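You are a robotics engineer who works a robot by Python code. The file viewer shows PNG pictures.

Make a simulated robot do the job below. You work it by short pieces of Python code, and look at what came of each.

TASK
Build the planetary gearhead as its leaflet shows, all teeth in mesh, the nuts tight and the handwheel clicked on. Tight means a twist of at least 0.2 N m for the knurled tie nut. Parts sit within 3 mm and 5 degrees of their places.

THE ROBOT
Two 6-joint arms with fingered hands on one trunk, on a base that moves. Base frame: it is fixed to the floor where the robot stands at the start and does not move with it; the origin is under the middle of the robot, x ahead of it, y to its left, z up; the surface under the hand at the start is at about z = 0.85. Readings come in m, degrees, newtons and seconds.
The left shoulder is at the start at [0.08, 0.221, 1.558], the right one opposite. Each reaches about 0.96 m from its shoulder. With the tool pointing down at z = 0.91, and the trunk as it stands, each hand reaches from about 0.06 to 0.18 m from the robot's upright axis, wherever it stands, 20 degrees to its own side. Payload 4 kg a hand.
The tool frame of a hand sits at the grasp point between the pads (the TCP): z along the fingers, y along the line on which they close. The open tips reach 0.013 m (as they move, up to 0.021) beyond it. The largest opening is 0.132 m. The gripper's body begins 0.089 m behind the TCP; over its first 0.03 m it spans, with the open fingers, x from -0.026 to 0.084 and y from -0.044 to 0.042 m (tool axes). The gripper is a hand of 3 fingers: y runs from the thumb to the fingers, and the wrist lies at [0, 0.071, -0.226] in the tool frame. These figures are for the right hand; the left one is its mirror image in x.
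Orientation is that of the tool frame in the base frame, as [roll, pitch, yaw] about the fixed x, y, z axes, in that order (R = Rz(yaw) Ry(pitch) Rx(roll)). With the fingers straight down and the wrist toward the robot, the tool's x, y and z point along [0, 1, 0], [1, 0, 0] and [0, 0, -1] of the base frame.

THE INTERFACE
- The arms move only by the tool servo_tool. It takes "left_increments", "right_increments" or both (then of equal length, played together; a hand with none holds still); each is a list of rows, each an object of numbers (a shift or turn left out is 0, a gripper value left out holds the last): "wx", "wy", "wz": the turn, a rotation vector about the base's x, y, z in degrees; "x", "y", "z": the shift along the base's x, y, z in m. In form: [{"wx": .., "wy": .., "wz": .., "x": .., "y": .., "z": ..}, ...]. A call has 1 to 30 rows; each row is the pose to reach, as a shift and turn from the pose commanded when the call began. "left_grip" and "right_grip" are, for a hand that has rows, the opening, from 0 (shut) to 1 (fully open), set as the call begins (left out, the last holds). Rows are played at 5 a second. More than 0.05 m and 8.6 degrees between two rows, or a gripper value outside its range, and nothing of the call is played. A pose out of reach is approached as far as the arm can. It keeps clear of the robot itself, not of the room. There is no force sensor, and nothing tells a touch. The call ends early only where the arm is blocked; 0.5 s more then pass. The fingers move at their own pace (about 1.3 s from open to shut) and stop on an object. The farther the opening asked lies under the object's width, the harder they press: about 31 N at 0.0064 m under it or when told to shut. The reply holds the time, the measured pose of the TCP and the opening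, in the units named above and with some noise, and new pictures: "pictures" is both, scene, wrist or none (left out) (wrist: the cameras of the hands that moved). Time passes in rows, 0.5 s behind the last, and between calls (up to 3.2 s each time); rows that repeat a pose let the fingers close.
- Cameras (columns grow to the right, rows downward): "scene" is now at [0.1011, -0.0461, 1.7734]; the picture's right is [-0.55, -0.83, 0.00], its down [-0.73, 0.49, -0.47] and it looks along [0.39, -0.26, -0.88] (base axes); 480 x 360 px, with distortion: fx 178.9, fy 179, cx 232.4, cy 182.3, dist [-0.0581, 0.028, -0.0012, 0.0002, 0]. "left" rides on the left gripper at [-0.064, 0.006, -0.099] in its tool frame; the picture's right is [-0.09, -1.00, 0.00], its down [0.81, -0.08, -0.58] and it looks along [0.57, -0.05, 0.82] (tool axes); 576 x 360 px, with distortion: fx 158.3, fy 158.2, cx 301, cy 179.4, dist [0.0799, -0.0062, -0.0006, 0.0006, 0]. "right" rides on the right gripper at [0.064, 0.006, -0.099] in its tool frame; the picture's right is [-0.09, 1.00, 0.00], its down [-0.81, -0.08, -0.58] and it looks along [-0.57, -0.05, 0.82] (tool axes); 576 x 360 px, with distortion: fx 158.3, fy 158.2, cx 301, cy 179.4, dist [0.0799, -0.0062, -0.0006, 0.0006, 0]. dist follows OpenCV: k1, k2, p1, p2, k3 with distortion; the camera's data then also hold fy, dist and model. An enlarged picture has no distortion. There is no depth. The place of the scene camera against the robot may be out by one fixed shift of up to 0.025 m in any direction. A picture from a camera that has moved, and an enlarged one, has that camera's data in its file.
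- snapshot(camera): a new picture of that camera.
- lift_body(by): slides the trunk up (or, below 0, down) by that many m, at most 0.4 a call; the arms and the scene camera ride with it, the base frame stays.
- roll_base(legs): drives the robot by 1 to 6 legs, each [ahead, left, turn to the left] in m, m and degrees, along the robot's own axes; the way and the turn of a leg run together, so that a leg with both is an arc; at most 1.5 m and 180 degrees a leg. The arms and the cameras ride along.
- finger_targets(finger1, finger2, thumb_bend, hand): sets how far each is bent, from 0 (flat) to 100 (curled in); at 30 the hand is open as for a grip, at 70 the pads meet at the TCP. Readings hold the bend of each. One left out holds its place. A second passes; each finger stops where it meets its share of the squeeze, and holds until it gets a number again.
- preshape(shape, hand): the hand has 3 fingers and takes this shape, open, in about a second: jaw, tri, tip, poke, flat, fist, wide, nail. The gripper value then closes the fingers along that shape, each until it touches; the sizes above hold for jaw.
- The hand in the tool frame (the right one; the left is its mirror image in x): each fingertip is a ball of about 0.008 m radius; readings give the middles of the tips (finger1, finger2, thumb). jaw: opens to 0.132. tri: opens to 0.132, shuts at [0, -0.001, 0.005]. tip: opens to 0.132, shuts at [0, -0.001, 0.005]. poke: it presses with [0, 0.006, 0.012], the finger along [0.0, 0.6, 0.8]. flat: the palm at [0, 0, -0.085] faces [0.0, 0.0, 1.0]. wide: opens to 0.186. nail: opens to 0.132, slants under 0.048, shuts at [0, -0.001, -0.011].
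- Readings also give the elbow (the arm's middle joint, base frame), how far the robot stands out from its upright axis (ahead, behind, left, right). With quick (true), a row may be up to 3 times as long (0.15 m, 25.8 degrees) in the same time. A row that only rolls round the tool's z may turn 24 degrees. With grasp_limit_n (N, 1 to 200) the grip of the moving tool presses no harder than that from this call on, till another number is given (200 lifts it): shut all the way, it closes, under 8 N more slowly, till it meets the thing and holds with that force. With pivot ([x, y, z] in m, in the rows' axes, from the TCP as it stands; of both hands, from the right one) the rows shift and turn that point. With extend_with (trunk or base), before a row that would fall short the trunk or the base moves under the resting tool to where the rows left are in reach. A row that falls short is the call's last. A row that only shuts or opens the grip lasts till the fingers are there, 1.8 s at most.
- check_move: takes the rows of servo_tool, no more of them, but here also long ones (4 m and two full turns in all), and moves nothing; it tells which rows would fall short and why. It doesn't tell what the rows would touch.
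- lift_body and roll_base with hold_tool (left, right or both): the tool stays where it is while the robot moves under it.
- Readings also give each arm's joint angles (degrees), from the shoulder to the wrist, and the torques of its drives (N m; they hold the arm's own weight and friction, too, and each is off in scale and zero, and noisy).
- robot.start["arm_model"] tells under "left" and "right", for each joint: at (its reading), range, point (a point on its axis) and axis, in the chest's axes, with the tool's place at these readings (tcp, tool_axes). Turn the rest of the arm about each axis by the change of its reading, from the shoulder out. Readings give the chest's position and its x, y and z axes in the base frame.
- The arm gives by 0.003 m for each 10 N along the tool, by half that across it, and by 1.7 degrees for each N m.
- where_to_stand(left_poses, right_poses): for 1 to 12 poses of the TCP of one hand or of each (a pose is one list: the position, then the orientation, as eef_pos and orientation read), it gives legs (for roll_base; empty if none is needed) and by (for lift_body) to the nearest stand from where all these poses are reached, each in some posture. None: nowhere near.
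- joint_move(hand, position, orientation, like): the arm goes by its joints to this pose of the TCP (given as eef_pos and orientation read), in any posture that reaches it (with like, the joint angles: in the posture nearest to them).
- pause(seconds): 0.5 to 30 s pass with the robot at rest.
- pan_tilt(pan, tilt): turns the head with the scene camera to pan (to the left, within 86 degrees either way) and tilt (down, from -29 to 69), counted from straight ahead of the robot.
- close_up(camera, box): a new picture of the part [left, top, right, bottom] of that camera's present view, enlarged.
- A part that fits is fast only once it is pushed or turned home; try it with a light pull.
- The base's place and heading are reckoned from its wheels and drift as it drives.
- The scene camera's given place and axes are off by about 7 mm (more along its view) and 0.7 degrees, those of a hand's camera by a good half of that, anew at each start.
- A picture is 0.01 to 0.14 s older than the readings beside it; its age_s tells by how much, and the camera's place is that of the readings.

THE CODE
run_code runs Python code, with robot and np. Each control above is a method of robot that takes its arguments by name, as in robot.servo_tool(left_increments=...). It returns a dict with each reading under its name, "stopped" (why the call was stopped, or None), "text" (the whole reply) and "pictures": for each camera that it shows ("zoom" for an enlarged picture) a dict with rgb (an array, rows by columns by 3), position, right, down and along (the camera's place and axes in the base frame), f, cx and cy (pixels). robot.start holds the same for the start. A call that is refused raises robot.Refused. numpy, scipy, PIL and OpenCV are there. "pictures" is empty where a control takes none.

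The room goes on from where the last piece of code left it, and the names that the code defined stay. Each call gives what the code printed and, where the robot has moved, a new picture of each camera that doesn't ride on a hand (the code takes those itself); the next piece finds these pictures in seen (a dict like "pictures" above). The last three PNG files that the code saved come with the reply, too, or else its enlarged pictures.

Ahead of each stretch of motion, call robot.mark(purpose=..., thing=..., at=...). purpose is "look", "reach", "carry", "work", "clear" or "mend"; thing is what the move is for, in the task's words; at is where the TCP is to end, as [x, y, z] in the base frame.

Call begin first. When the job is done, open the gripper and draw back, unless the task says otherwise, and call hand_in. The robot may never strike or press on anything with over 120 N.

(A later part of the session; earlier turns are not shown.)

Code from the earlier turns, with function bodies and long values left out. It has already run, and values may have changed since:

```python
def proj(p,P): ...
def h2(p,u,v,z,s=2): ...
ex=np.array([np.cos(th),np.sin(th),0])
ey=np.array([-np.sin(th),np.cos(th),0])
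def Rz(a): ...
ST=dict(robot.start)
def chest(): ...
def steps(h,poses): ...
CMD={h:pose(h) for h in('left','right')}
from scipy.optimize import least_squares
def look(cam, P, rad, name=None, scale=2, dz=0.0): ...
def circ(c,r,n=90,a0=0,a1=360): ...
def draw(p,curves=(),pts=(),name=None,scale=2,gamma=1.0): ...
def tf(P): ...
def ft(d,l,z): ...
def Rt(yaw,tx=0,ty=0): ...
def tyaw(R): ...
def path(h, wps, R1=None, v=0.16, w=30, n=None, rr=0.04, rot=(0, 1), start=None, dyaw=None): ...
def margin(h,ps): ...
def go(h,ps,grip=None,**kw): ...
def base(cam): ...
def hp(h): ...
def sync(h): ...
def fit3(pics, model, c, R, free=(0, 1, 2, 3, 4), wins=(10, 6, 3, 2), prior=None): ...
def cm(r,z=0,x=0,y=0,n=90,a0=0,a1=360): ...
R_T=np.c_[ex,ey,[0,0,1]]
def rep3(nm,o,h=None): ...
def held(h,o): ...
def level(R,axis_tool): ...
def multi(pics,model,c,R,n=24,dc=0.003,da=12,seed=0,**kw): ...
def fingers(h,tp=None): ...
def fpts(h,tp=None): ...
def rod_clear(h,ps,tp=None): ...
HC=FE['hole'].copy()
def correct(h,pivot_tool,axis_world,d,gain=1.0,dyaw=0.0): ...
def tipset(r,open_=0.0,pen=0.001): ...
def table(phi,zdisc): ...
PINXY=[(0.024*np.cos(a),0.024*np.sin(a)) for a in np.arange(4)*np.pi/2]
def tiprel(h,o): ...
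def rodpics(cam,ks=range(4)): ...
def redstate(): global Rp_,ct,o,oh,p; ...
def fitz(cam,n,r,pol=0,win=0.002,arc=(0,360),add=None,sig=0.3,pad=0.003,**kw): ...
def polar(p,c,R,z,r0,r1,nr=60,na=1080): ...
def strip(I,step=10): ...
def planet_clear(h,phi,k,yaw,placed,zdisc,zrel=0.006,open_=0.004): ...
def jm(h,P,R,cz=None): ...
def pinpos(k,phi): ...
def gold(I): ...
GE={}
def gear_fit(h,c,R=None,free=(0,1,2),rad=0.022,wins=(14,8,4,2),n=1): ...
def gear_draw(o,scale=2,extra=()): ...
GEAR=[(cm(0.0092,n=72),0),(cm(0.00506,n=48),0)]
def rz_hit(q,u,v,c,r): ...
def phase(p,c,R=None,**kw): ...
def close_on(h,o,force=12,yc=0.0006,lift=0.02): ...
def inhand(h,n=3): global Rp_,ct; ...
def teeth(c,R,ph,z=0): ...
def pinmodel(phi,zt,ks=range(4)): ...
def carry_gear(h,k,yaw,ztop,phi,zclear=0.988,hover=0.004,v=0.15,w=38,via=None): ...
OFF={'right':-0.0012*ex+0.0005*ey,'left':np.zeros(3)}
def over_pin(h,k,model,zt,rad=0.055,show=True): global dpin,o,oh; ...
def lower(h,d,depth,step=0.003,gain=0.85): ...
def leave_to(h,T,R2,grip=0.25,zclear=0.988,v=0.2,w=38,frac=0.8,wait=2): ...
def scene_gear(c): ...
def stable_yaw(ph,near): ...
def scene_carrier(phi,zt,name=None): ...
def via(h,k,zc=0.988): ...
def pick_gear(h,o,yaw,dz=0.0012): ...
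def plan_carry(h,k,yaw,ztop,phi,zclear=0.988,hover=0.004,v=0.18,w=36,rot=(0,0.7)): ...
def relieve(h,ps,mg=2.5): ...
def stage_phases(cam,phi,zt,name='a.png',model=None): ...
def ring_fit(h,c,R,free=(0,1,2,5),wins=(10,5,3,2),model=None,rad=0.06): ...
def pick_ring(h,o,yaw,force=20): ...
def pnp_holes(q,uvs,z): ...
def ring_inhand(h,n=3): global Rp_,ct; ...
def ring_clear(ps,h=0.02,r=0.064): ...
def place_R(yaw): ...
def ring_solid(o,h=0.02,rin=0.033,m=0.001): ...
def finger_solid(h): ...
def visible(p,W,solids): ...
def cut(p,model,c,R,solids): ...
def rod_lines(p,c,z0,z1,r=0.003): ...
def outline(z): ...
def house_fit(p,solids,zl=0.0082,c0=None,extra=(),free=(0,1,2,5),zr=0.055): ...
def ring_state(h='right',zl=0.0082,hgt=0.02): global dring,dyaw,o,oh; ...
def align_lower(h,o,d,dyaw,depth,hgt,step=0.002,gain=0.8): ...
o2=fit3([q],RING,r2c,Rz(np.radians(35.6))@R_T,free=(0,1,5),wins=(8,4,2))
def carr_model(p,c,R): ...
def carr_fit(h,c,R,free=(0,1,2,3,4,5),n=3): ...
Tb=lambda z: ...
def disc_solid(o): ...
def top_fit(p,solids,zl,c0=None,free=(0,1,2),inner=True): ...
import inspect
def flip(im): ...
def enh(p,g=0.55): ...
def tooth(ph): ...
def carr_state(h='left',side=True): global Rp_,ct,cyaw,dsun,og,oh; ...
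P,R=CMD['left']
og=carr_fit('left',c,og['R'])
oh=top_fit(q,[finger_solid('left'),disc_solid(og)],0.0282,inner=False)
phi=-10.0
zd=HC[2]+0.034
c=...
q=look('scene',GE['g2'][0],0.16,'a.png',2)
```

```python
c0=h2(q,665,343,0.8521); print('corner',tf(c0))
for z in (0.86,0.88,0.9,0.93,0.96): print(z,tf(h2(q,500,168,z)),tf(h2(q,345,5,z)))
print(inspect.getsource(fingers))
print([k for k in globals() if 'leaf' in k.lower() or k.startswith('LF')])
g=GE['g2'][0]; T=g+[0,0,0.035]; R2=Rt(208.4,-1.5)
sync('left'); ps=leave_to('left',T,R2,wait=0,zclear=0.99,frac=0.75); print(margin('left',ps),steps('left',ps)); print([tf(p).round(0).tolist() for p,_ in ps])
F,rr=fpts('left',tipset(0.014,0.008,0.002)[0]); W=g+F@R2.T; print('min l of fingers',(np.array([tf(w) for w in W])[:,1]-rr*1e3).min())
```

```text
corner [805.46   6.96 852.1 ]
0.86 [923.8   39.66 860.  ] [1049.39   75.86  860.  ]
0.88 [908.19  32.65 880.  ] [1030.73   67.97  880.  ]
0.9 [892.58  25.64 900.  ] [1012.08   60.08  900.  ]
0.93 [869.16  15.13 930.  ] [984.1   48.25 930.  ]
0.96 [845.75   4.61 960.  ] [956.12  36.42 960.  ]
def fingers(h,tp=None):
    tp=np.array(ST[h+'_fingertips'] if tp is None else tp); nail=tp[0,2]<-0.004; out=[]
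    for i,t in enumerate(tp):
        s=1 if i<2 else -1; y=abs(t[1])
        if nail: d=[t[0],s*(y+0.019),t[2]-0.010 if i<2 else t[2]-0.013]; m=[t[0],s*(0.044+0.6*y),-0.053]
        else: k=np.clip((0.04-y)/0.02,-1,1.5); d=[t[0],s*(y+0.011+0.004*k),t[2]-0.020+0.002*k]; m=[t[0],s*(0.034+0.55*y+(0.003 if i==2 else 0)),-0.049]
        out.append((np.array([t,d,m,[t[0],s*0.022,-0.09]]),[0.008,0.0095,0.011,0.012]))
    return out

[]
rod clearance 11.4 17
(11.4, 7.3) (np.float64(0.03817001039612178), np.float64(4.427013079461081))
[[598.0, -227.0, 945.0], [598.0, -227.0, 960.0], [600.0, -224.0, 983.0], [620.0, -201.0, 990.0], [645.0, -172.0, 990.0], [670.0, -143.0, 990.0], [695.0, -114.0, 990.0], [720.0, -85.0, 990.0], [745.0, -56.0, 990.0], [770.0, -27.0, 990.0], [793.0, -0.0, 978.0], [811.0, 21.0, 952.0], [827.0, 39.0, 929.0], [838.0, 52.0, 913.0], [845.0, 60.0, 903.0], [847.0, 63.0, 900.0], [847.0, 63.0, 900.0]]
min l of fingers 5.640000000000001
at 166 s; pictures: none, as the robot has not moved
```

```python
LC=ft(805.5,7,852.1); lu=(-400*ey+30*ex); lu/=np.linalg.norm(lu); lb=np.cross([0,0,1.],lu); lb*=np.sign(lb@ex); lv=np.sin(np.radians(26))*lb+np.cos(np.radians(26))*np.array([0,0,1.])
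def leaf_d(Q):
    L=Q-LC; u=np.clip(L@lu,0,0.43); v=np.clip(L@lv,0,0.31); return np.linalg.norm(L-u[...,None]*lu-v[...,None]*lv,axis=-1)
def body(h,tp=None):
    F,rr=fpts(h,tp); s=1 if h=='right' else -1
    B=np.array([[s*x,y,z] for x in (-0.026,0.03,0.084) for y in (-0.044,0,0.042) for z in (-0.089,-0.119)])
    Wr=np.array([[0,0.071*u,-0.138-0.088*u] for u in np.linspace(0,1,4)])
    return np.r_[F,B,Wr],np.r_[rr,np.zeros(len(B)),np.full(4,0.05)]
def leaf_clear(h,ps,tp=None):
    F,rr=body(h,tp); return round(1e3*min((leaf_d(p+F@R.T)-rr).min() for p,R in ps),1)
tpo=tipset(0.014,0.008,0.002)[0]
b=base('scene'); q=look('scene',LC+0.2*lu+0.12*lv,0.3); draw(q,[LC+np.linspace(0,0.43,80)[:,None]*lu,LC+np.linspace(0,0.31,80)[:,None]*lv,LC+0.31*lv+np.linspace(0,0.43,80)[:,None]*lu],name='a.png')
for n in ('g1','g2','g3','g4'):
    g,ph=GE[n][:2]
    for y in np.arange(stable_yaw(ph,150),290,30):
        print(n,round(y),'leaf',leaf_clear('left',[(g+[0,0,z],Rt(y)) for z in (0,0.02,0.04)],tpo),[jm('left',g,Rt(y),cz) for cz in (1.33,1.37,1.40,1.47,1.52,1.58)])
for k,y in ((0,226),(3,223),(2,134),(1,170)):
    print(k,y,[(jm('left',np.r_[pinpos(k,phi)[:2],zd+0.018],Rt(y),cz)[0],jm('left',np.r_[pinpos(k,phi)[:2],0.99],Rt(y),cz)[0]) for cz in (1.33,1.37,1.40,1.47,1.52,1.58)])
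print('ring',[jm('right',o2['c'],Rt(-54.4),cz) for cz in (1.37,1.47,1.52,1.55,1.58)])
```

```text
g1 158 leaf 63.6 [None, None, None, None, None, None]
g1 188 leaf 63.6 [None, None, None, None, None, None]
g1 218 leaf 63.6 [(22, 108), (6, 101), None, None, None, None]
g1 248 leaf 63.6 [(30, 142), (29, 138), (21, 134), None, None, None]
g1 278 leaf 50.3 [(-7, 179), (-7, 179), (-7, 179), None, None, None]
g2 149 leaf 3.9 [(-5, 59), (1, 55), (7, 51), None, None, None]
g2 179 leaf -9.3 [(8, 87), (13, 83), (17, 80), (13, 69), None, None]
g2 209 leaf 3.7 [(23, 113), (28, 109), (32, 106), (34, 98), (15, 88), None]
g2 239 leaf 6.1 [(31, 141), (34, 138), (36, 136), (43, 129), (32, 122), None]
g2 269 leaf 8.3 [(-1, 173), (0, 172), (0, 172), (2, 170), (4, 168), (10, 162)]
g3 164 leaf 17.3 [(-6, 85), (-2, 80), (2, 77), (11, 69), (19, 63), (8, 52)]
g3 194 leaf 7.0 [(10, 109), (15, 105), (18, 101), (27, 94), (34, 88), (30, 79)]
g3 224 leaf 23.6 [(26, 133), (31, 130), (35, 127), (45, 121), (52, 115), (41, 107)]
g3 254 leaf 13.0 [(10, 162), (12, 160), (13, 159), (16, 156), (19, 153), (25, 147)]
g3 284 leaf 21.4 [(5, -167), (6, -166), (7, -165), (10, -162), (12, -160), (16, -156)]
g4 142 leaf 303.2 [(-42, 35), (-35, 29), (-30, 26), (-18, 21), (-10, 19), (0, 16)]
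g4 172 leaf 306.3 [(-29, 69), (-24, 61), (-19, 57), (-9, 49), (-2, 44), (7, 40)]
g4 202 leaf 304.6 [(-13, 91), (-8, 84), (-4, 80), (5, 71), (12, 66), (20, 61)]
g4 232 leaf 325.2 [(6, 109), (12, 104), (16, 100), (25, 92), (31, 87), (38, 81)]
g4 262 leaf 323.1 [(4, 132), (9, 127), (14, 124), (26, 118), (35, 113), (39, 106)]
0 226 [(1, 0), (2, 1), (3, 2), (5, 4), (6, 5), (8, 7)]
3 223 [(0, -1), (1, 0), (2, 1), (3, 2), (5, 4), (6, 5)]
2 134 [(-17, -21), (-13, -17), (-10, -14), (-2, -7), (4, -1), (12, 7)]
1 170 [(0, -5), (5, 0), (9, 3), (17, 12), (24, 19), (32, 26)]
ring [(23, 124), (37, 115), (44, 109), (48, 106), (52, 102)]
at 166 s; pictures: a.png
```

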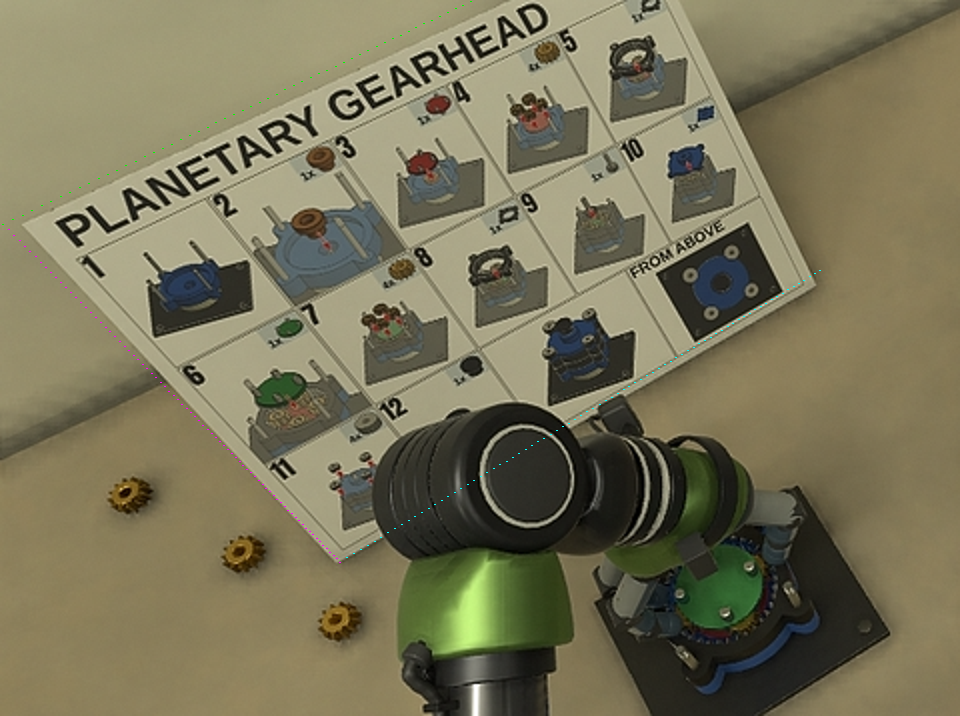

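```python
def lf(x):
    c=ft(x[0],x[1],853.0); u=-np.cos(np.radians(x[2]))*ey+np.sin(np.radians(x[2]))*ex; b_=np.cross([0,0,1.],u); b_*=np.sign(b_@ex); v=np.sin(np.radians(x[3]))*b_+np.cos(np.radians(x[3]))*np.array([0,0,1.]); return c,u,v
px=lambda P:(proj(q,P)+0.5)*2-0.5
def dl(A,B,p): a,b_=px(A)[0],px(B)[0]; n=np.array([b_[1]-a[1],a[0]-b_[0]]); return (np.array(p)-a)@n/np.linalg.norm(n)
def f(x):
    c,u,v=lf(x); W,H=x[4:]
    return np.r_[px(c)[0]-[340,560],px(c+W*u)[0]-[815,284],px(c+H*v)[0]-[23,224],dl(c+W*u,c+W*u+H*v,(680,0)),dl(c+H*v,c+W*u+H*v,(525,0))]
s=least_squares(f,[805,7,4,26,0.42,0.3],x_scale=[1,1,1,1,.001,.001]); print(s.x,s.fun.round(1))
LC,lu,lv=lf(s.x); LW,LH=s.x[4:]; print(tf(LC+LH*lv))
def leaf_d(Q):
    L=Q-LC; u=np.clip(L@lu,0,LW); v=np.clip(L@lv,0,LH); return np.linalg.norm(L-u[...,None]*lu-v[...,None]*lv,axis=-1)
F,rr=body('left',tpo); g=GE['g2'][0]
for y in (209,239,269):
    for ty in (0,5,-5):
        D=leaf_d(g+F@Rt(y,-1.5,ty).T)-rr; n=len(F)-22; print(y,ty,'fingers %.1f box %.1f wrist %.1f'%(D[:n].min()*1e3,D[n:-4].min()*1e3,D[-4:].min()*1e3),jm('left',g,Rt(y,-1.5,ty),1.40))
q2=look('right',hp('left')[0]+[0,0,0.1],0.15); flip(draw(enh(q2,0.7))).save('b.png')
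```

```text
[8.07384925e+02 6.42861328e+00 2.52805196e+00 2.78671327e+01
 4.17219402e-01 3.00324987e-01] [-1.  -0.7 -0.3  1.6  1.2  1.7  0.9 -2.4]
[ 947.63   12.62 1118.5 ]
209 0 fingers 13.6 box 11.8 wrist 10.2 (32, 107)
209 5 fingers 18.7 box 8.2 wrist 10.8 (30, 108)
209 -5 fingers 8.8 box 16.5 wrist 11.4 (34, 106)
239 0 fingers 29.4 box 7.1 wrist 10.7 (35, 137)
239 5 fingers 36.3 box 15.9 wrist 17.1 (35, 137)
239 -5 fingers 22.6 box 5.1 wrist 5.7 (35, 137)
269 0 fingers 35.9 box 30.0 wrist 12.0 (0, 172)
269 5 fingers 36.4 box 37.7 wrist 22.4 (1, 171)
269 -5 fingers 33.9 box 22.6 wrist 2.0 (-2, 174)
at 166 s; pictures: b.png
```

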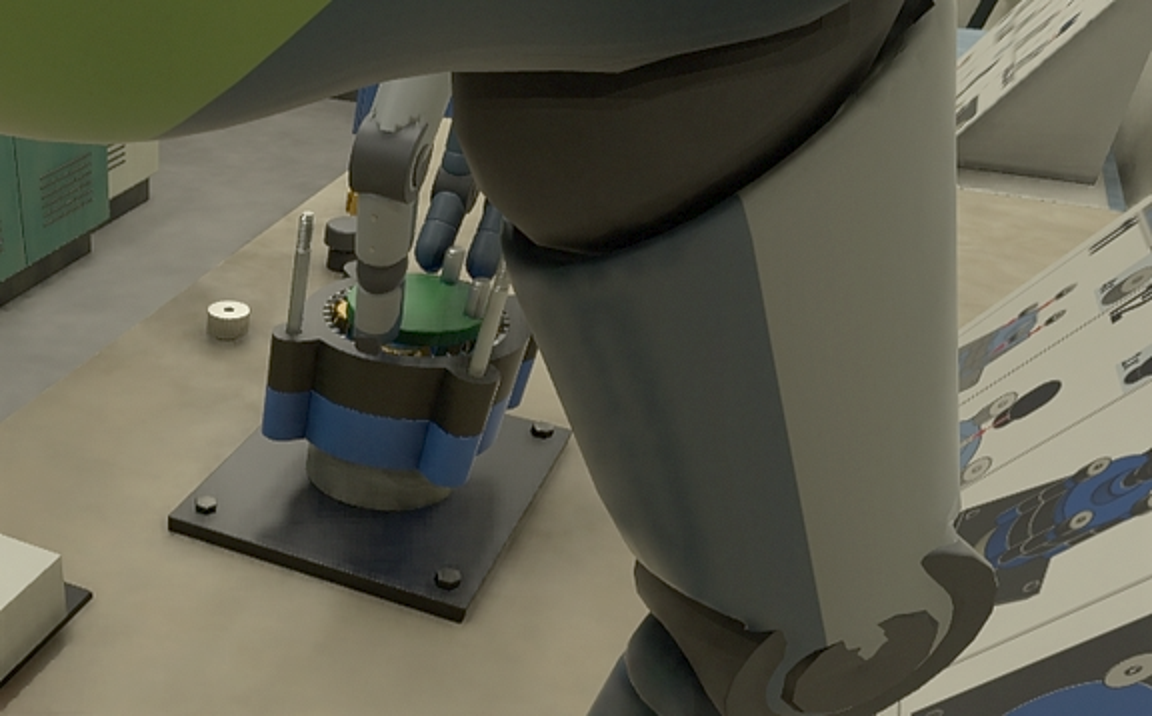

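```python
lb=np.cross([0,0,1.],lu); lb*=np.sign(lb@ex); ln=np.cross(lu,lv); ln*=np.sign(ln[2])
def leaf_d(Q):
    L=Q-LC; u=L@lu; du=np.maximum(np.maximum(-u,u-LW),0); b_=L@lb; z=L[...,2]; v=np.clip(L@lv,0,LH)
    d2=np.hypot(b_-v*(lv@lb),z-v*lv[2]); inside=(L@ln<0)&(z<LH*lv[2])&(b_>0); return np.hypot(du,np.where(inside,0,d2))
g=GE['g2'][0]; R2=Rt(238.4,-1.5,3); T=g+[0,0,0.032]+0.003*ey
sync('left'); P,R=CMD['left']
ps=path('left',[np.r_[P[:2],0.99],ft(715,60,990),ft(815,78,925),T],R2,v=0.2,w=36,rot=(0.15,0.8),rr=0.03); ps=ps+[ps[-1]]
print(len(ps),'rod',rod_clear('left',ps),'leaf',leaf_clear('left',ps,tpo),leaf_clear('left',[(g,R2)],tpo),margin('left',ps),steps('left',ps))
assert leaf_clear('left',ps,tpo)>8 and rod_clear('left',ps)>5
robot.mark(purpose='reach',thing='planet gear',at=[float(x) for x in g])
go('left',ps[:4]); go('left',ps[4:],grip=0.30) if False else None
```

```text
19 rod 12.5 leaf 14.1 11.0 (14.8, 9.4) (np.float64(0.03748679388796344), np.float64(7.05324840917465))
rows 4 margin (15.0, 3.7) step [0.028 0.   ]
left t 167.2 pos [ 0.5115 -0.3875  0.9892] ori [179.2, -0.6, 157.6] err mm [ 1.2  0.2 -0.7] deg [-0.03  0.05  0.07] open 0.0642
at 167 s; pictures: scene
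```

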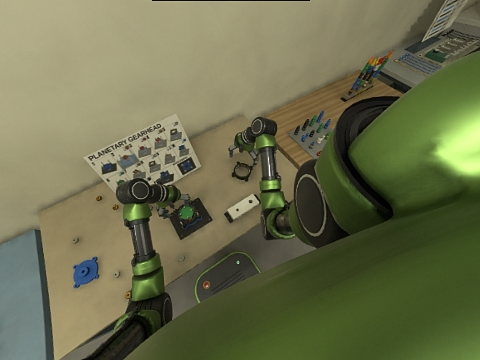

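```python
go('left',ps[4:],grip=0.30)
o=gear_fit('left',g); rep3('gear',o,'left'); print(o['ph'],o['amp']); draw(o['p'],o['curves'],name='a.png',gamma=0.8)
q2=look('scene',g+[0,0,0.08],0.12,'b.png',2)
```

```text
rows 15 margin (14.8, 9.4) step [0.037 7.053]
left t 170.9 pos [ 0.8226 -0.2127  0.8965] ori [178.5, -2.9, -140.6] err mm [ 0.4  0.7 -0. ] deg [ 0.06 -0.08  0.  ] open 0.0389
gear [848.43, 63.48, 863.77] tilt(d,l) [0. 0.] yaw 0.00 n 116/120 rms 0.20 | in tool [ 0.62 -3.44 33.28] axis [2.87 1.48]
13.991730941630994 0.10545049639539804
at 171 s; pictures: scene, a.png, b.png
```

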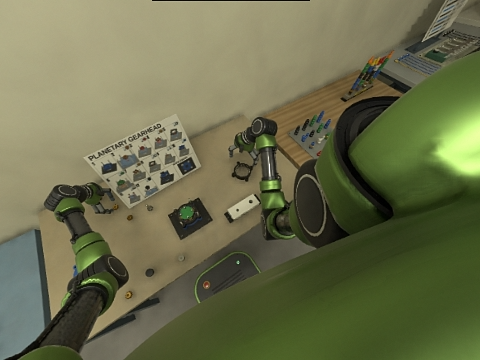

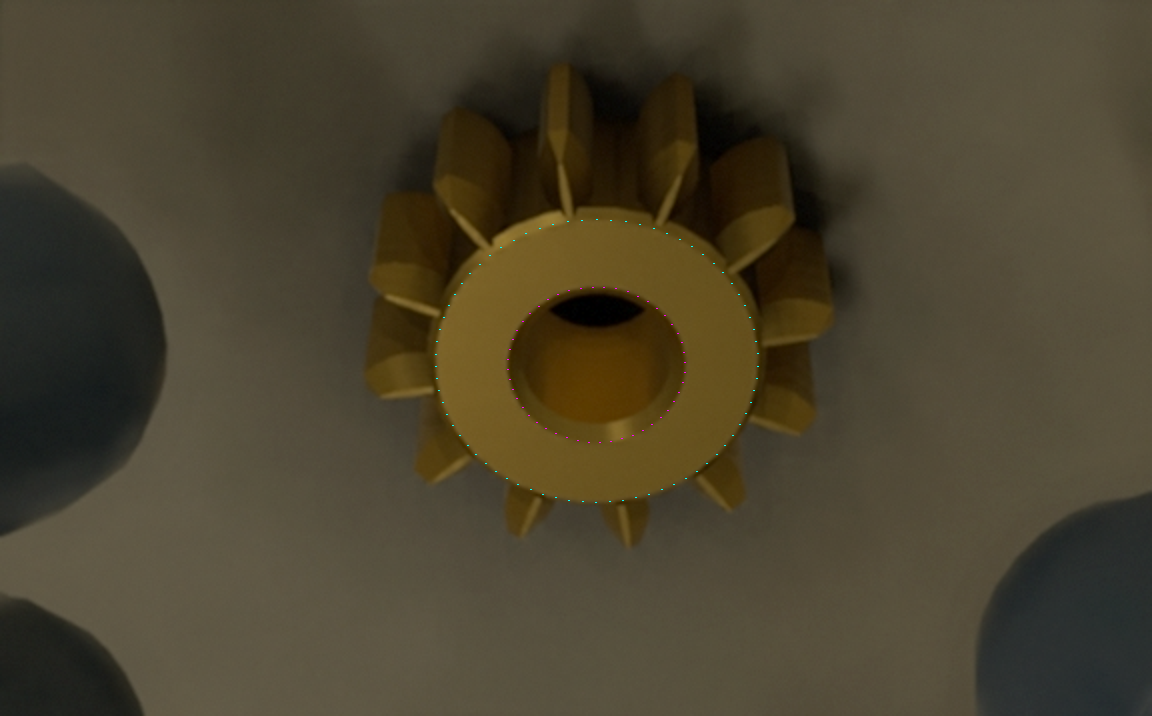

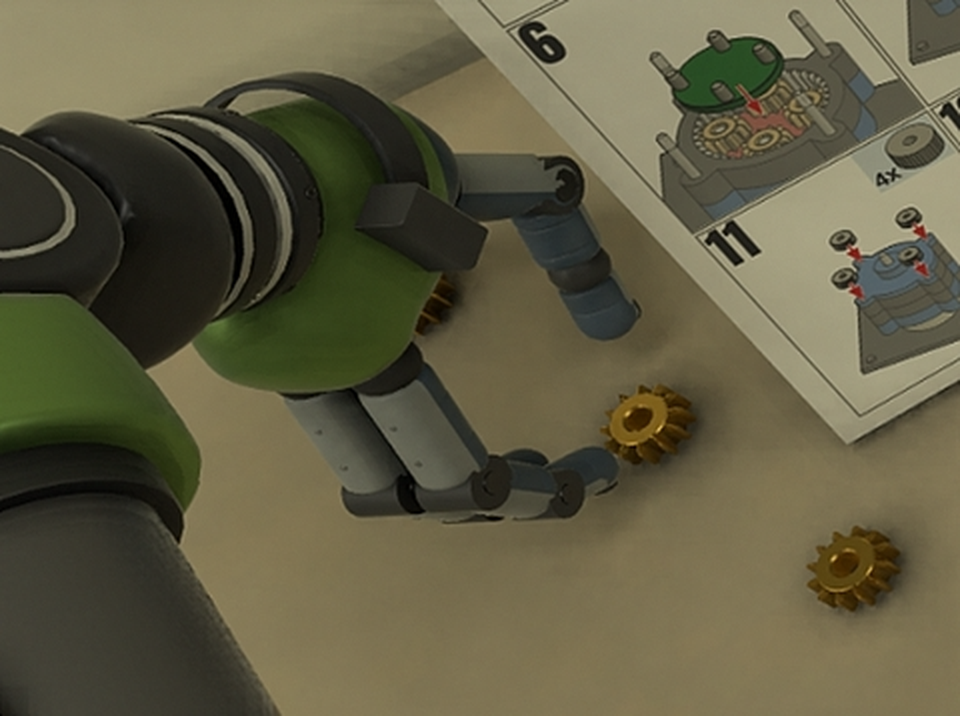

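```python
print(ST['left_fingertips'])
def pick_gear(h,o,yaw,dz=0.0012,ty=0):
    sync(h); R=Rt(yaw,-1.5,ty); T=o['c']-R@np.array([0,0.0006,dz]); P=CMD[h][0]
    print('tip bottoms over table',[round(1e3*((T+R@np.array(f))[2]-0.008-(o['c'][2]-0.0127)),1) for f in ST[h+'_fingertips']])
    ps=path(h,[T+[0,0,min(0.014,(P[2]-T[2])*0.5)],T],R,v=0.045,rot=(0,0.6))
    r=go(h,ps,grip=0.30)
    o=gear_fit(h,o['c']); rep3('gear',o,h); tiprel(h,o); assert o['n']>80; return o
o=pick_gear('left',o,stable_yaw(o['ph'],238),dz=0.0018,ty=3); draw(o['p'],o['curves'],name='a.png',gamma=0.8)
```

```text
[[-0.0117, 0.0282, 0.0051], [0.0119, 0.0279, 0.0062], [0.0001, -0.0285, 0.0036]]
tip bottoms over table [np.float64(1.5), np.float64(1.6), np.float64(2.1)]
rows 5 margin (39.4, 1.9) step [0.008 0.3  ]
left t 172.9 pos [ 0.8226 -0.2161  0.8663] ori [178.4, -3.0, -139.8] err mm [-0.8  0.5  0.7] deg [0.08 0.06 0.2 ] open 0.0389
gear [847.69, 63.41, 864.0] tilt(d,l) [0. 0.] yaw 0.00 n 104/120 rms 0.23 | in tool [0.78 0.98 2.86] axis [3.02 1.58]
tip r 30.0 z -2.1; tip r 29.3 z -2.0; tip r 29.5 z -1.6;
at 173 s; pictures: scene, a.png
```

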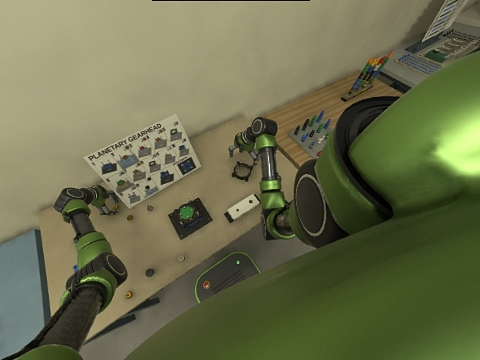

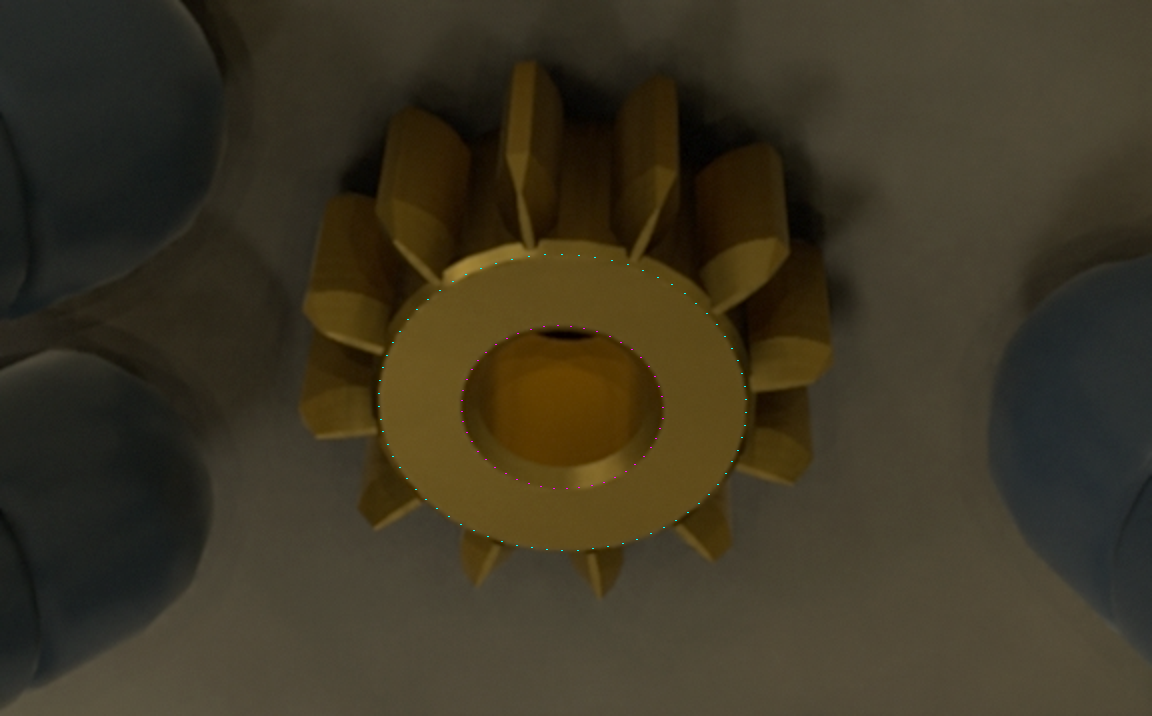

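```python
def close_on(h,o,force=12,yc=0.0006,zc=0.0010):
    ct,_=held(h,o); P,R=CMD[h]; d=np.array([ct[0]*0.8,(ct[1]-yc)*0.8,(ct[2]-zc)*0.9]); T=(P+R@d,R)
    r=go(h,[T]*4,grip=0.0,grasp_limit_n=force)
    o=gear_fit(h,o['c'],free=(0,1,2,3,4)); rep3('gear',o,h); tiprel(h,o); print('phase',o['ph']); return o
o=close_on('left',o); ct,Rp_=held('left',o); draw(o['p'],o['curves'],name='a.png',gamma=0.8); print(ST['left_fingertips'])
```

```text
rows 4 margin (41.6, 1.5) step [0.002 0.   ]
left t 174.4 pos [ 0.8227 -0.218   0.8638] ori [178.6, -2.8, -139.9] err mm [ 0.1 -1.2 -0.1] deg [ 0.05 -0.22  0.11] open 0.0207
gear [846.14, 62.42, 861.76] tilt(d,l) [ 1.03 -0.13] yaw -0.09 n 32/120 rms 0.35 | in tool [1.57 3.02 2.17] axis [2.42 0.43]
tip r 18.2 z -2.4; tip r 16.1 z -2.4; tip r 21.1 z -0.3; 
phase 3.5211325057786684
[[-0.0116, 0.0157, 0.0041], [0.012, 0.0151, 0.0051], [-0.0002, -0.018, 0.0022]]
at 174 s; pictures: scene, a.png
```

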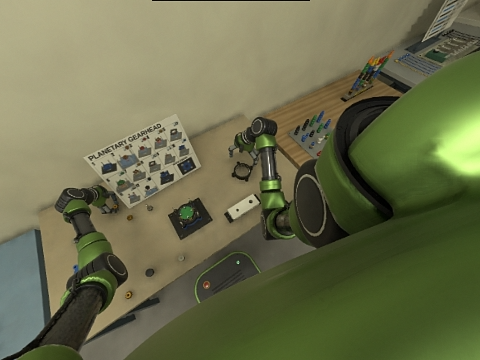

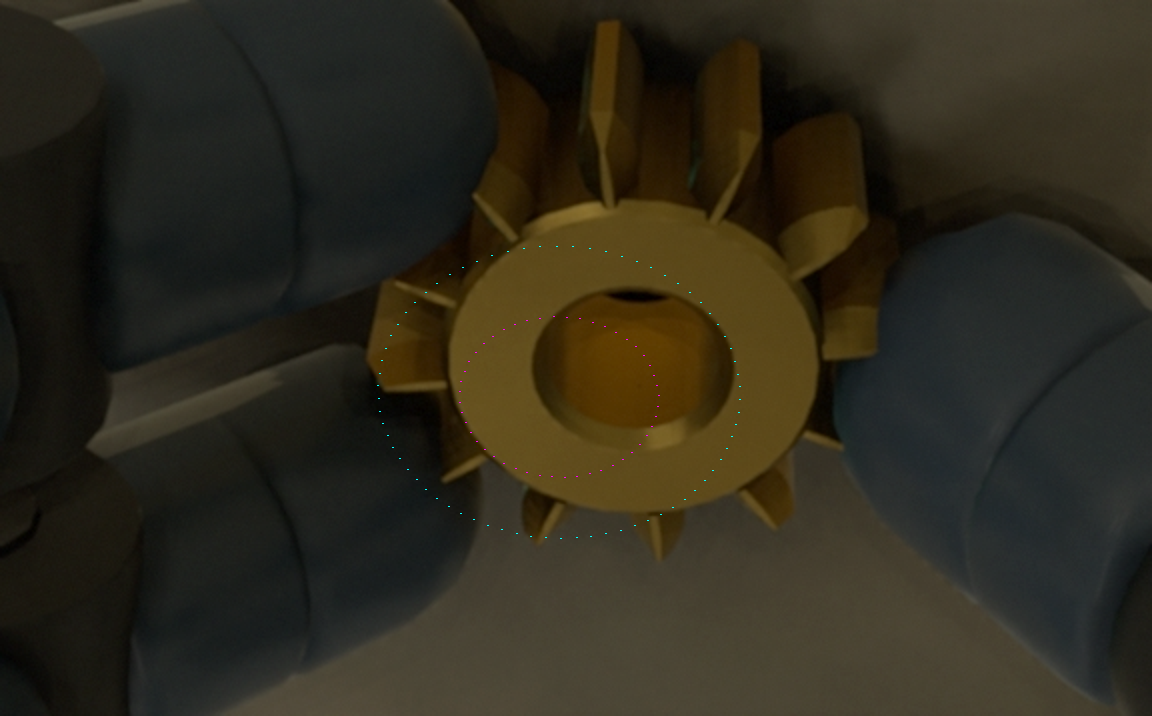

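```python
def gear_fit(h,c,R=None,free=(0,1,2),rad=0.022,wins=(14,8,4,2),n=1):
    q=look(h,c,rad); R=R_T if R is None else R
    o=multi([q],GEAR,c,R,n=n,dc=0.001,da=3 if len(free)>3 else 0,free=free,wins=wins)
    if o is None or o['n']<85:
        o1=multi([q],GEAR,c,R,n=16,dc=0.0022,da=0,free=(0,1,2),wins=(24,14,8,4,2)); o=fit3([q],GEAR,o1['c'],R,free=free,wins=(8,4,2))
    o['ph'],o['amp']=phase(q,o['c'],o['R']); o['p']=q; return o
ct=np.array([0,0,0.001]); Rp_=hp('left')[1].T@R_T; o=inhand('left'); draw(o['p'],o['curves']+[teeth(o['c'],R_T,o['ph'])],name='a.png',gamma=0.8); print(tyaw(hp('left')[1]))
def plan_carry(h,k,yaw,ztop,phi,zclear=0.992,hover=0.004,v=0.18,w=36,rot=(0.1,0.75),wp=None):
    sync(h); P,R=CMD[h]; R2=level(Rt(yaw),Rp_[:,2]); pin=pinpos(k,phi)+OFF[h]; Tb=lambda z:np.r_[pin[:2],z]-R2@ct
    ps=path(h,(via(h,k,zclear) if wp is None else wp)+[Tb(zclear),Tb(ztop+hover+0.013)],R2,v=v,w=w,rot=rot,rr=0.02); ps=(ps+[ps[-1]])[:30]
    print('rod clearance',rod_clear(h,ps),'end',rod_clear(h,ps[-1:]),'leaf',leaf_clear(h,ps),margin(h,ps),steps(h,ps),len(ps)); return ps
ZT=HC[2]+0.0462-0.001
P=hp('left')[0]
ps=plan_carry('left',0,226,ZT,phi,wp=[P+[0,0,0.03]+0.003*ey,ft(770,70,945),ft(690,-20,992)])
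R2=ps[-1][1]; print(tyaw(R2),[ (round(y),rod_clear('left',[(ps[-1][0]-[0,0,z],level(Rt(y),Rp_[:,2])) for z in (0,0.005,0.01)],tipset(0.014,0.004,0.002)[0])) for y in range(218,230,2)])
```

```text
gear [850.59, 63.08, 862.61] tilt(d,l) [-0.98  0.12] yaw -0.00 n 106/120 rms 0.20 | in tool [-1.25 -0.43  1.1 ] axis [3.24 2.28]
tip r 19.2 z -2.9; tip r 20.6 z -2.6; tip r 17.5 z -1.7; 
phase 12.0 0.102
-120.97603597661464
rod clearance 4.4 end 4.4 leaf 10.8 (3.6, 8.9) (np.float64(0.03464705431017262), np.float64(1.408340773719789)) 20
-133.93531263320583 [(218, np.float64(-2.9)), (220, np.float64(-1.7)), (222, np.float64(-0.4)), (224, np.float64(0.8)), (226, np.float64(2.0)), (228, np.float64(3.2))]
at 174 s; pictures: a.png
```

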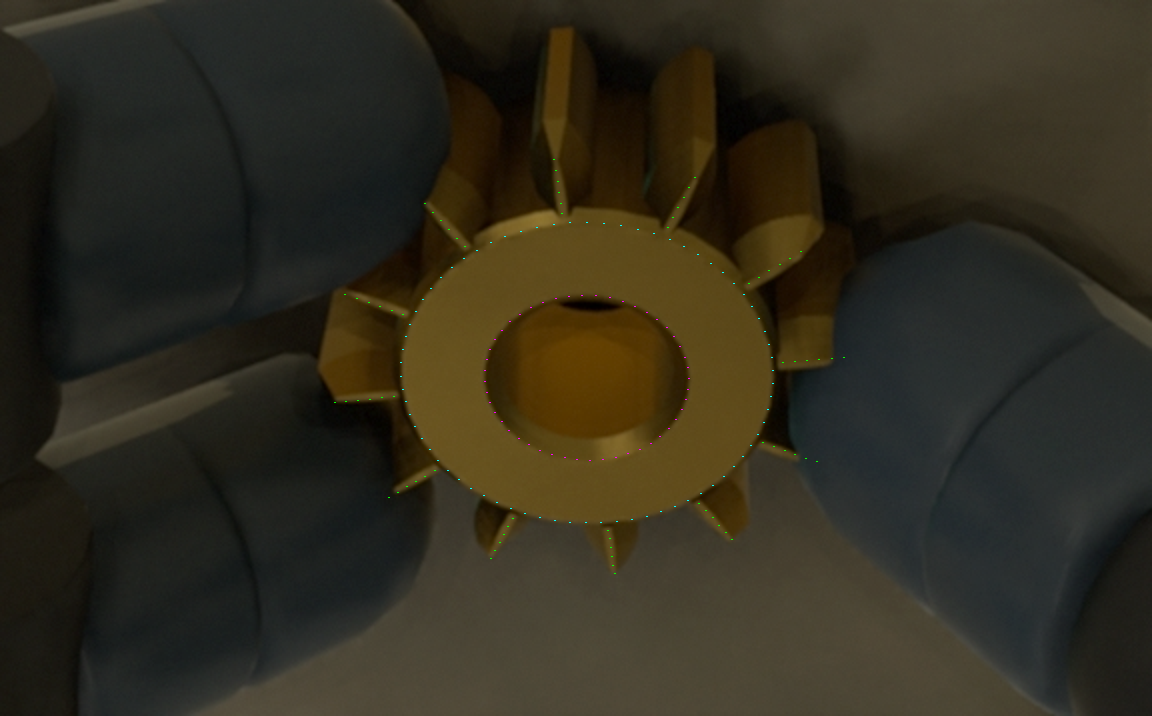

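```python
robot.mark(purpose='carry',thing='planet gear',at=[float(x) for x in ps[-1][0]-[0,0,0.01]])
go('left',ps)
def house2(h,solids=(),zl=0.0282,rad=0.068):
    q=look(h,HC+[0,0,0.04],rad); oh=top_fit(q,[finger_solid(h)]+list(solids),zl,inner=False); rep3('house',oh); oh['p']=q; return oh
def cyl_solid(c,r,z0,z1):
    return lambda Q:(np.hypot(Q[...,0]-c[0],Q[...,1]-c[1])<r)&(Q[...,2]>c[2]+z0)&(Q[...,2]<c[2]+z1)
def over2(h,k,placed=()):
    global o,oh,dpin,oc,phi
    o=inhand(h,n=1); sol=[finger_solid(h),cyl_solid(o['c'],0.0145,-0.014,0.001)]+[cyl_solid(pinpos(j,phi),0.0145,0.034,0.048) for j in placed]
    oh=house2(h,sol[1:]+[cyl_solid(HC,0.030,0.028,0.035)]); q=oh['p']
    c=oh['c']+[0,0,0.0342]; Rc=Rz(np.radians(phi))@R_T; v=Rc.T@(q['position']-c); a=np.degrees(np.arctan2(v[1],v[0]))
    M=[(cm(0.0295,-0.0004,n=70,a0=a+100,a1=a+260),0),(cm(0.02907,0,n=60,a0=a-80,a1=a+80),0)]
    M=cut(q,M,c,Rc,sol+[cyl_solid(pinpos(j,phi),0.0045,0.034,0.047) for j in range(4)])+cut(q,[(cm(0.00235,0.0122,x,y,n=36),0) for x,y in PINXY],c,Rc,sol[:2])
    oc=fit3([q],M,c,Rc,free=(0,1,5),wins=(8,4,3,2)); rep3('carrier',oc); ph2=float(np.degrees(np.arctan2(oc['R'][:,0]@ey,oc['R'][:,0]@ex)))
    pin=oc['c']+oc['R']@np.array([*PINXY[k],0.0122]); bot=o['c']-0.013*o['R'][:,2]; dpin=pin-bot
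    print('gear bottom - pin top',tf(bot)-tf(pin),'phi',round(ph2,2),'carrier-house',tf(oc['c'])-tf(oh['c']),'hand-house',tf(hp(h)[0])-tf(oh['c']),ST[h+'_joint torques'])
    draw(q,oh['curves']+oc['curves']+o['curves']+[circ(pin,0.004)],name='a.png',gamma=0.7); return ph2
def side(P,rad=0.03): flip(draw(enh(look('right',P,rad),0.65))).save('b.png')
over2('left',0); side(pinpos(0,phi)+[0,0,0.05])
```

```text
rows 20 margin (3.6, 8.9) step [0.035 1.408]
left t 179.3 pos [ 0.5098 -0.4181  0.9602] ori [177.5, -3.4, -152.6] err mm [-2.3  1.  -0.2] deg [0.12 0.24 0.32] open 0.0211
gear [619.72, -228.62, 960.06] tilt(d,l) [0.28 0.52] yaw -12.78 n 103/120 rms 0.19 | in tool [-1.42 -0.39  1.11] axis [2.8  2.64]
tip r 18.9 z -2.0; tip r 20.7 z -2.6; tip r 17.6 z -1.8; 
phase 29.8 0.152
house [598.88, -224.73, 894.81] tilt(d,l) [0. 0.] yaw 0.00 n 242/329 rms 0.38
carrier [599.49, -224.02, 929.01] tilt(d,l) [0. 0.] yaw -10.50 n 41/87 rms 0.35
gear bottom - pin top [-3.44 -0.35  5.85] phi -10.5 carrier-house [ 0.61  0.71 34.2 ] hand-house [19.65 -4.63 66.46] [0.29, 9.24, 0.53, 6.25, 0.26, 0.43, 0.07]
at 179 s; pictures: scene, a.png, b.png
```

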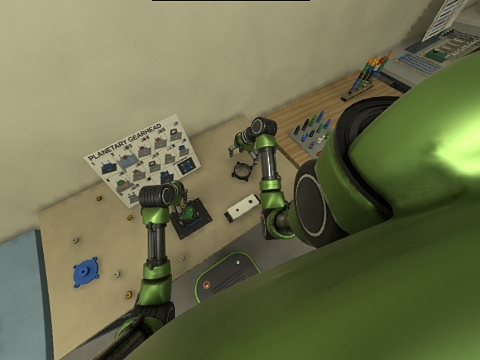

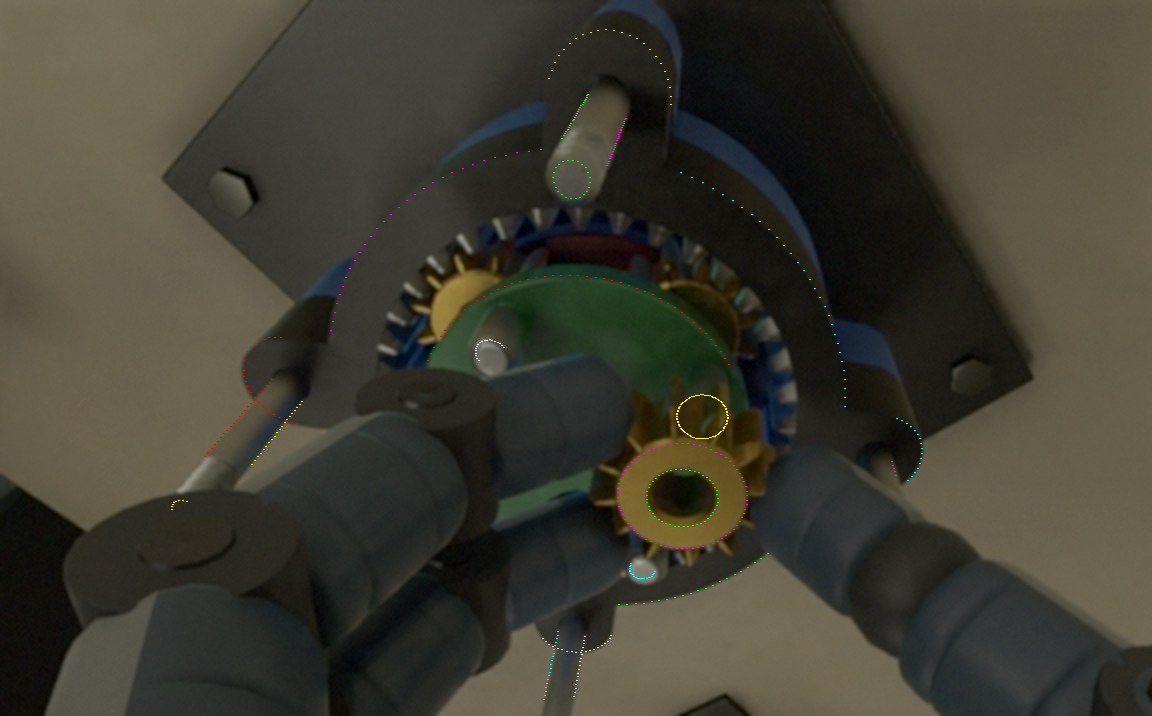

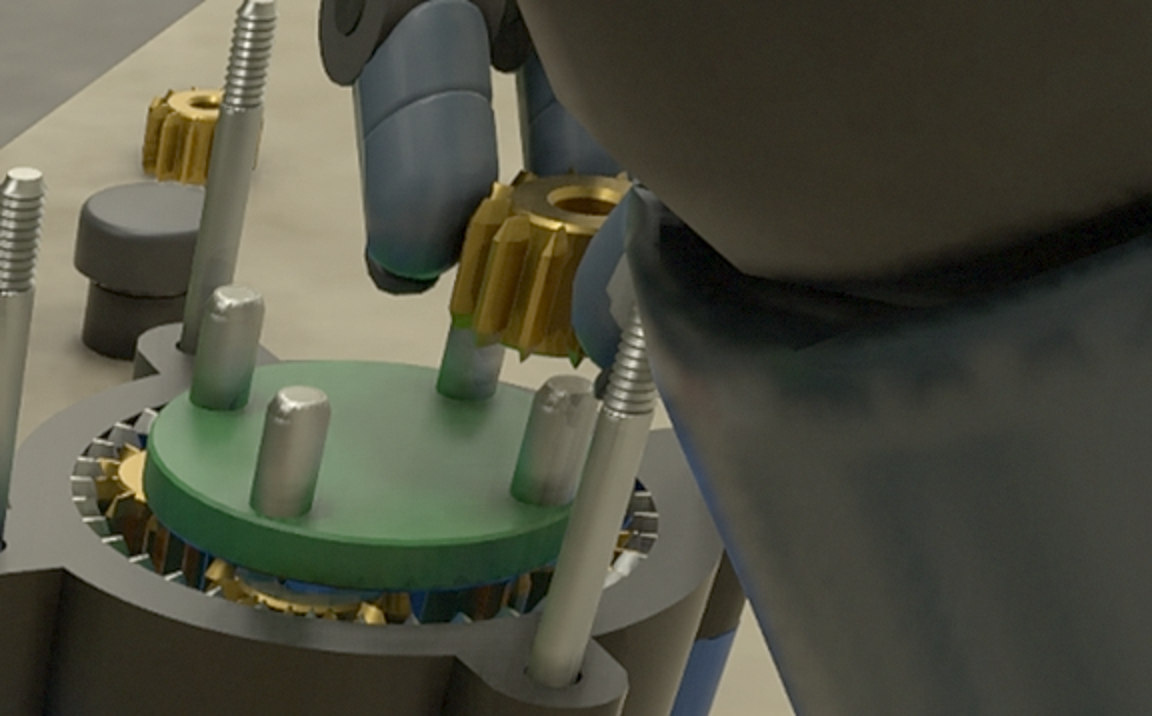

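```python
phi=-10.2
def dpin_house(k): return oh['c']+(pinpos(k,phi)-HC)+[0,0,0.0464]-(o['c']-0.013*o['R'][:,2])
d=0.7*dpin_house(0)+0.3*dpin; print(d@ex,d@ey)
lower('left',d,0.003,gain=0.9)
over2('left',0); d=dpin_house(0); print('by house',-d@ex*1e3,-d@ey*1e3,-d[2]*1e3); side(pinpos(0,phi)+[0,0,0.05])
```

```text
0.003028545209533602 -6.570460774890463e-05
rows 3 margin (4.4, 1.4) step [0.003 0.   ]
left t 180.2 pos [ 0.5121 -0.4193  0.9575] ori [177.5, -3.4, -152.6] err mm [-2.5  0.7  0.1] deg [0.12 0.24 0.32] open 0.0211
gear [622.55, -228.47, 956.48] tilt(d,l) [0.27 0.46] yaw -12.79 n 103/120 rms 0.19 | in tool [-1.43 -0.39  1.16] axis [2.86 2.61]
tip r 18.9 z -1.9; tip r 20.7 z -2.6; tip r 17.6 z -1.8; 
phase 29.6 0.139
house [598.81, -225.16, 894.32] tilt(d,l) [0. 0.] yaw 0.00 n 233/310 rms 0.37
carrier [599.53, -224.5, 928.52] tilt(d,l) [0. 0.] yaw -10.68 n 49/83 rms 0.33
gear bottom - pin top [-0.63  0.37  2.76] phi -10.68 carrier-house [ 0.72  0.66 34.2 ] hand-house [22.56 -4.06 63.41] [0.21, 9.4, 0.54, 5.92, 0.22, 0.59, 0.09]
by house 0.06157297246073509 0.8308032731940264 2.7614899702722573
at 180 s; pictures: scene, a.png, b.png
```

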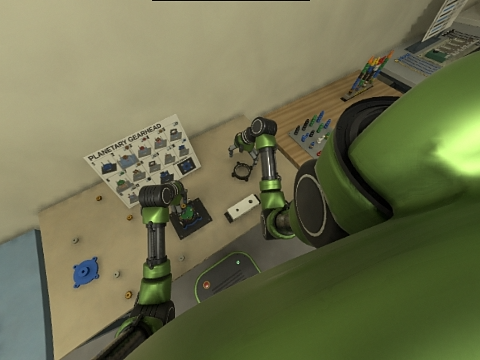

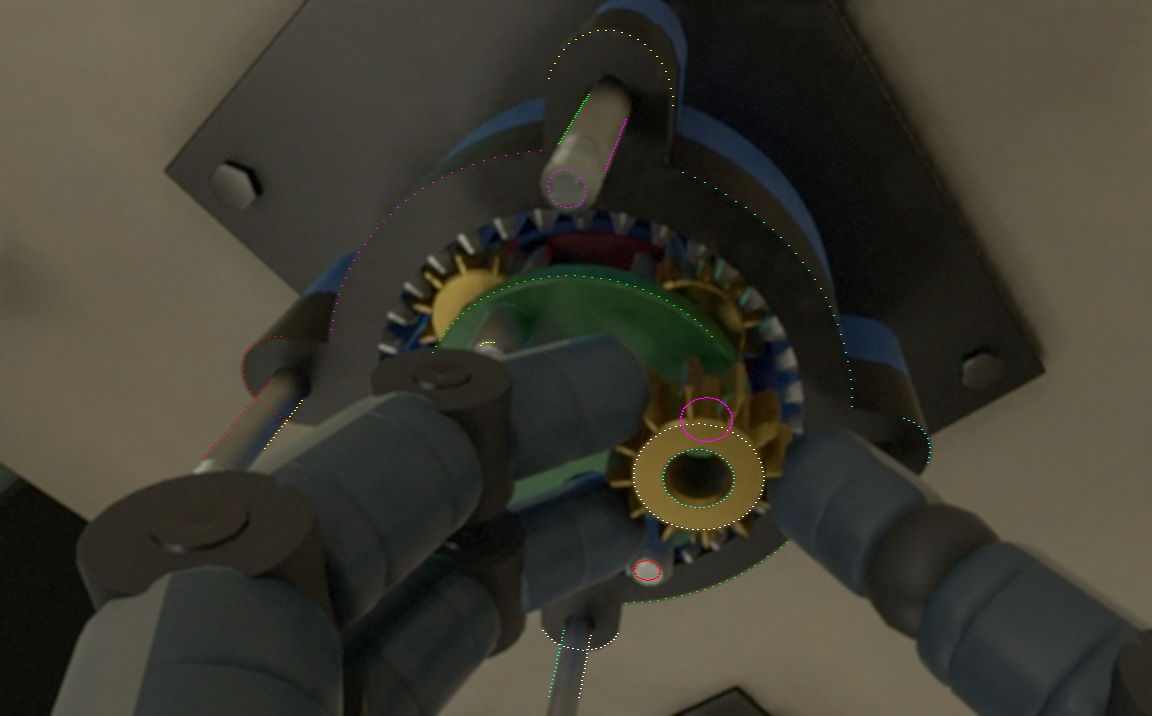

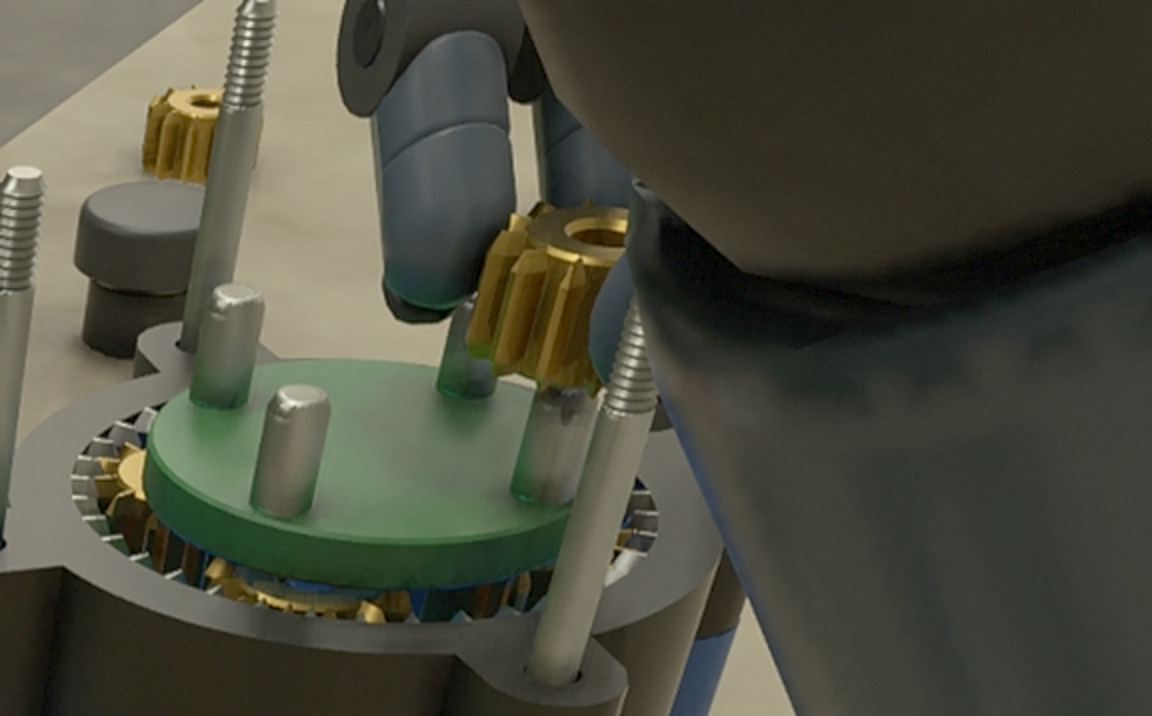

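```python
d=0.6*dpin_house(0)+0.4*dpin
lower('left',d,0.0088,step=0.0025)
over2('left',0); d=dpin_house(0); print('by house',-d@ex*1e3,-d@ey*1e3,-d[2]*1e3); side(pinpos(0,phi)+[0,0,0.05])
```

```text
rows 5 margin (4.5, 1.0) step [0.002 0.   ]
left t 181.5 pos [ 0.5149 -0.4198  0.9495] ori [177.5, -3.4, -152.8] err mm [0.3 0.8 0.9] deg [0.12 0.24 0.12] open 0.0203
gear [624.66, -228.89, 948.69] tilt(d,l) [1.09 0.  ] yaw -12.89 n 102/120 rms 0.20 | in tool [-1.46 -0.65  1.15] axis [2.61 1.69]
tip r 19.1 z -2.1; tip r 20.9 z -2.9; tip r 18.6 z -2.8; 
phase 27.5 0.077
house [598.89, -225.12, 894.1] tilt(d,l) [0. 0.] yaw 0.00 n 202/317 rms 0.34
carrier [599.91, -225.4, 928.3] tilt(d,l) [0. 0.] yaw -10.01 n 51/75 rms 0.27
gear bottom - pin top [ 0.87  0.69 -4.81] phi -10.01 carrier-house [ 1.02 -0.28 34.2 ] hand-house [24.38 -4.36 55.85] [0.22, 9.59, 0.51, 5.87, 0.07, 0.73, 0.03]
by house 1.9092813622545808 0.4847207867135992 -4.805967229267072
at 182 s; pictures: scene, a.png, b.png
```

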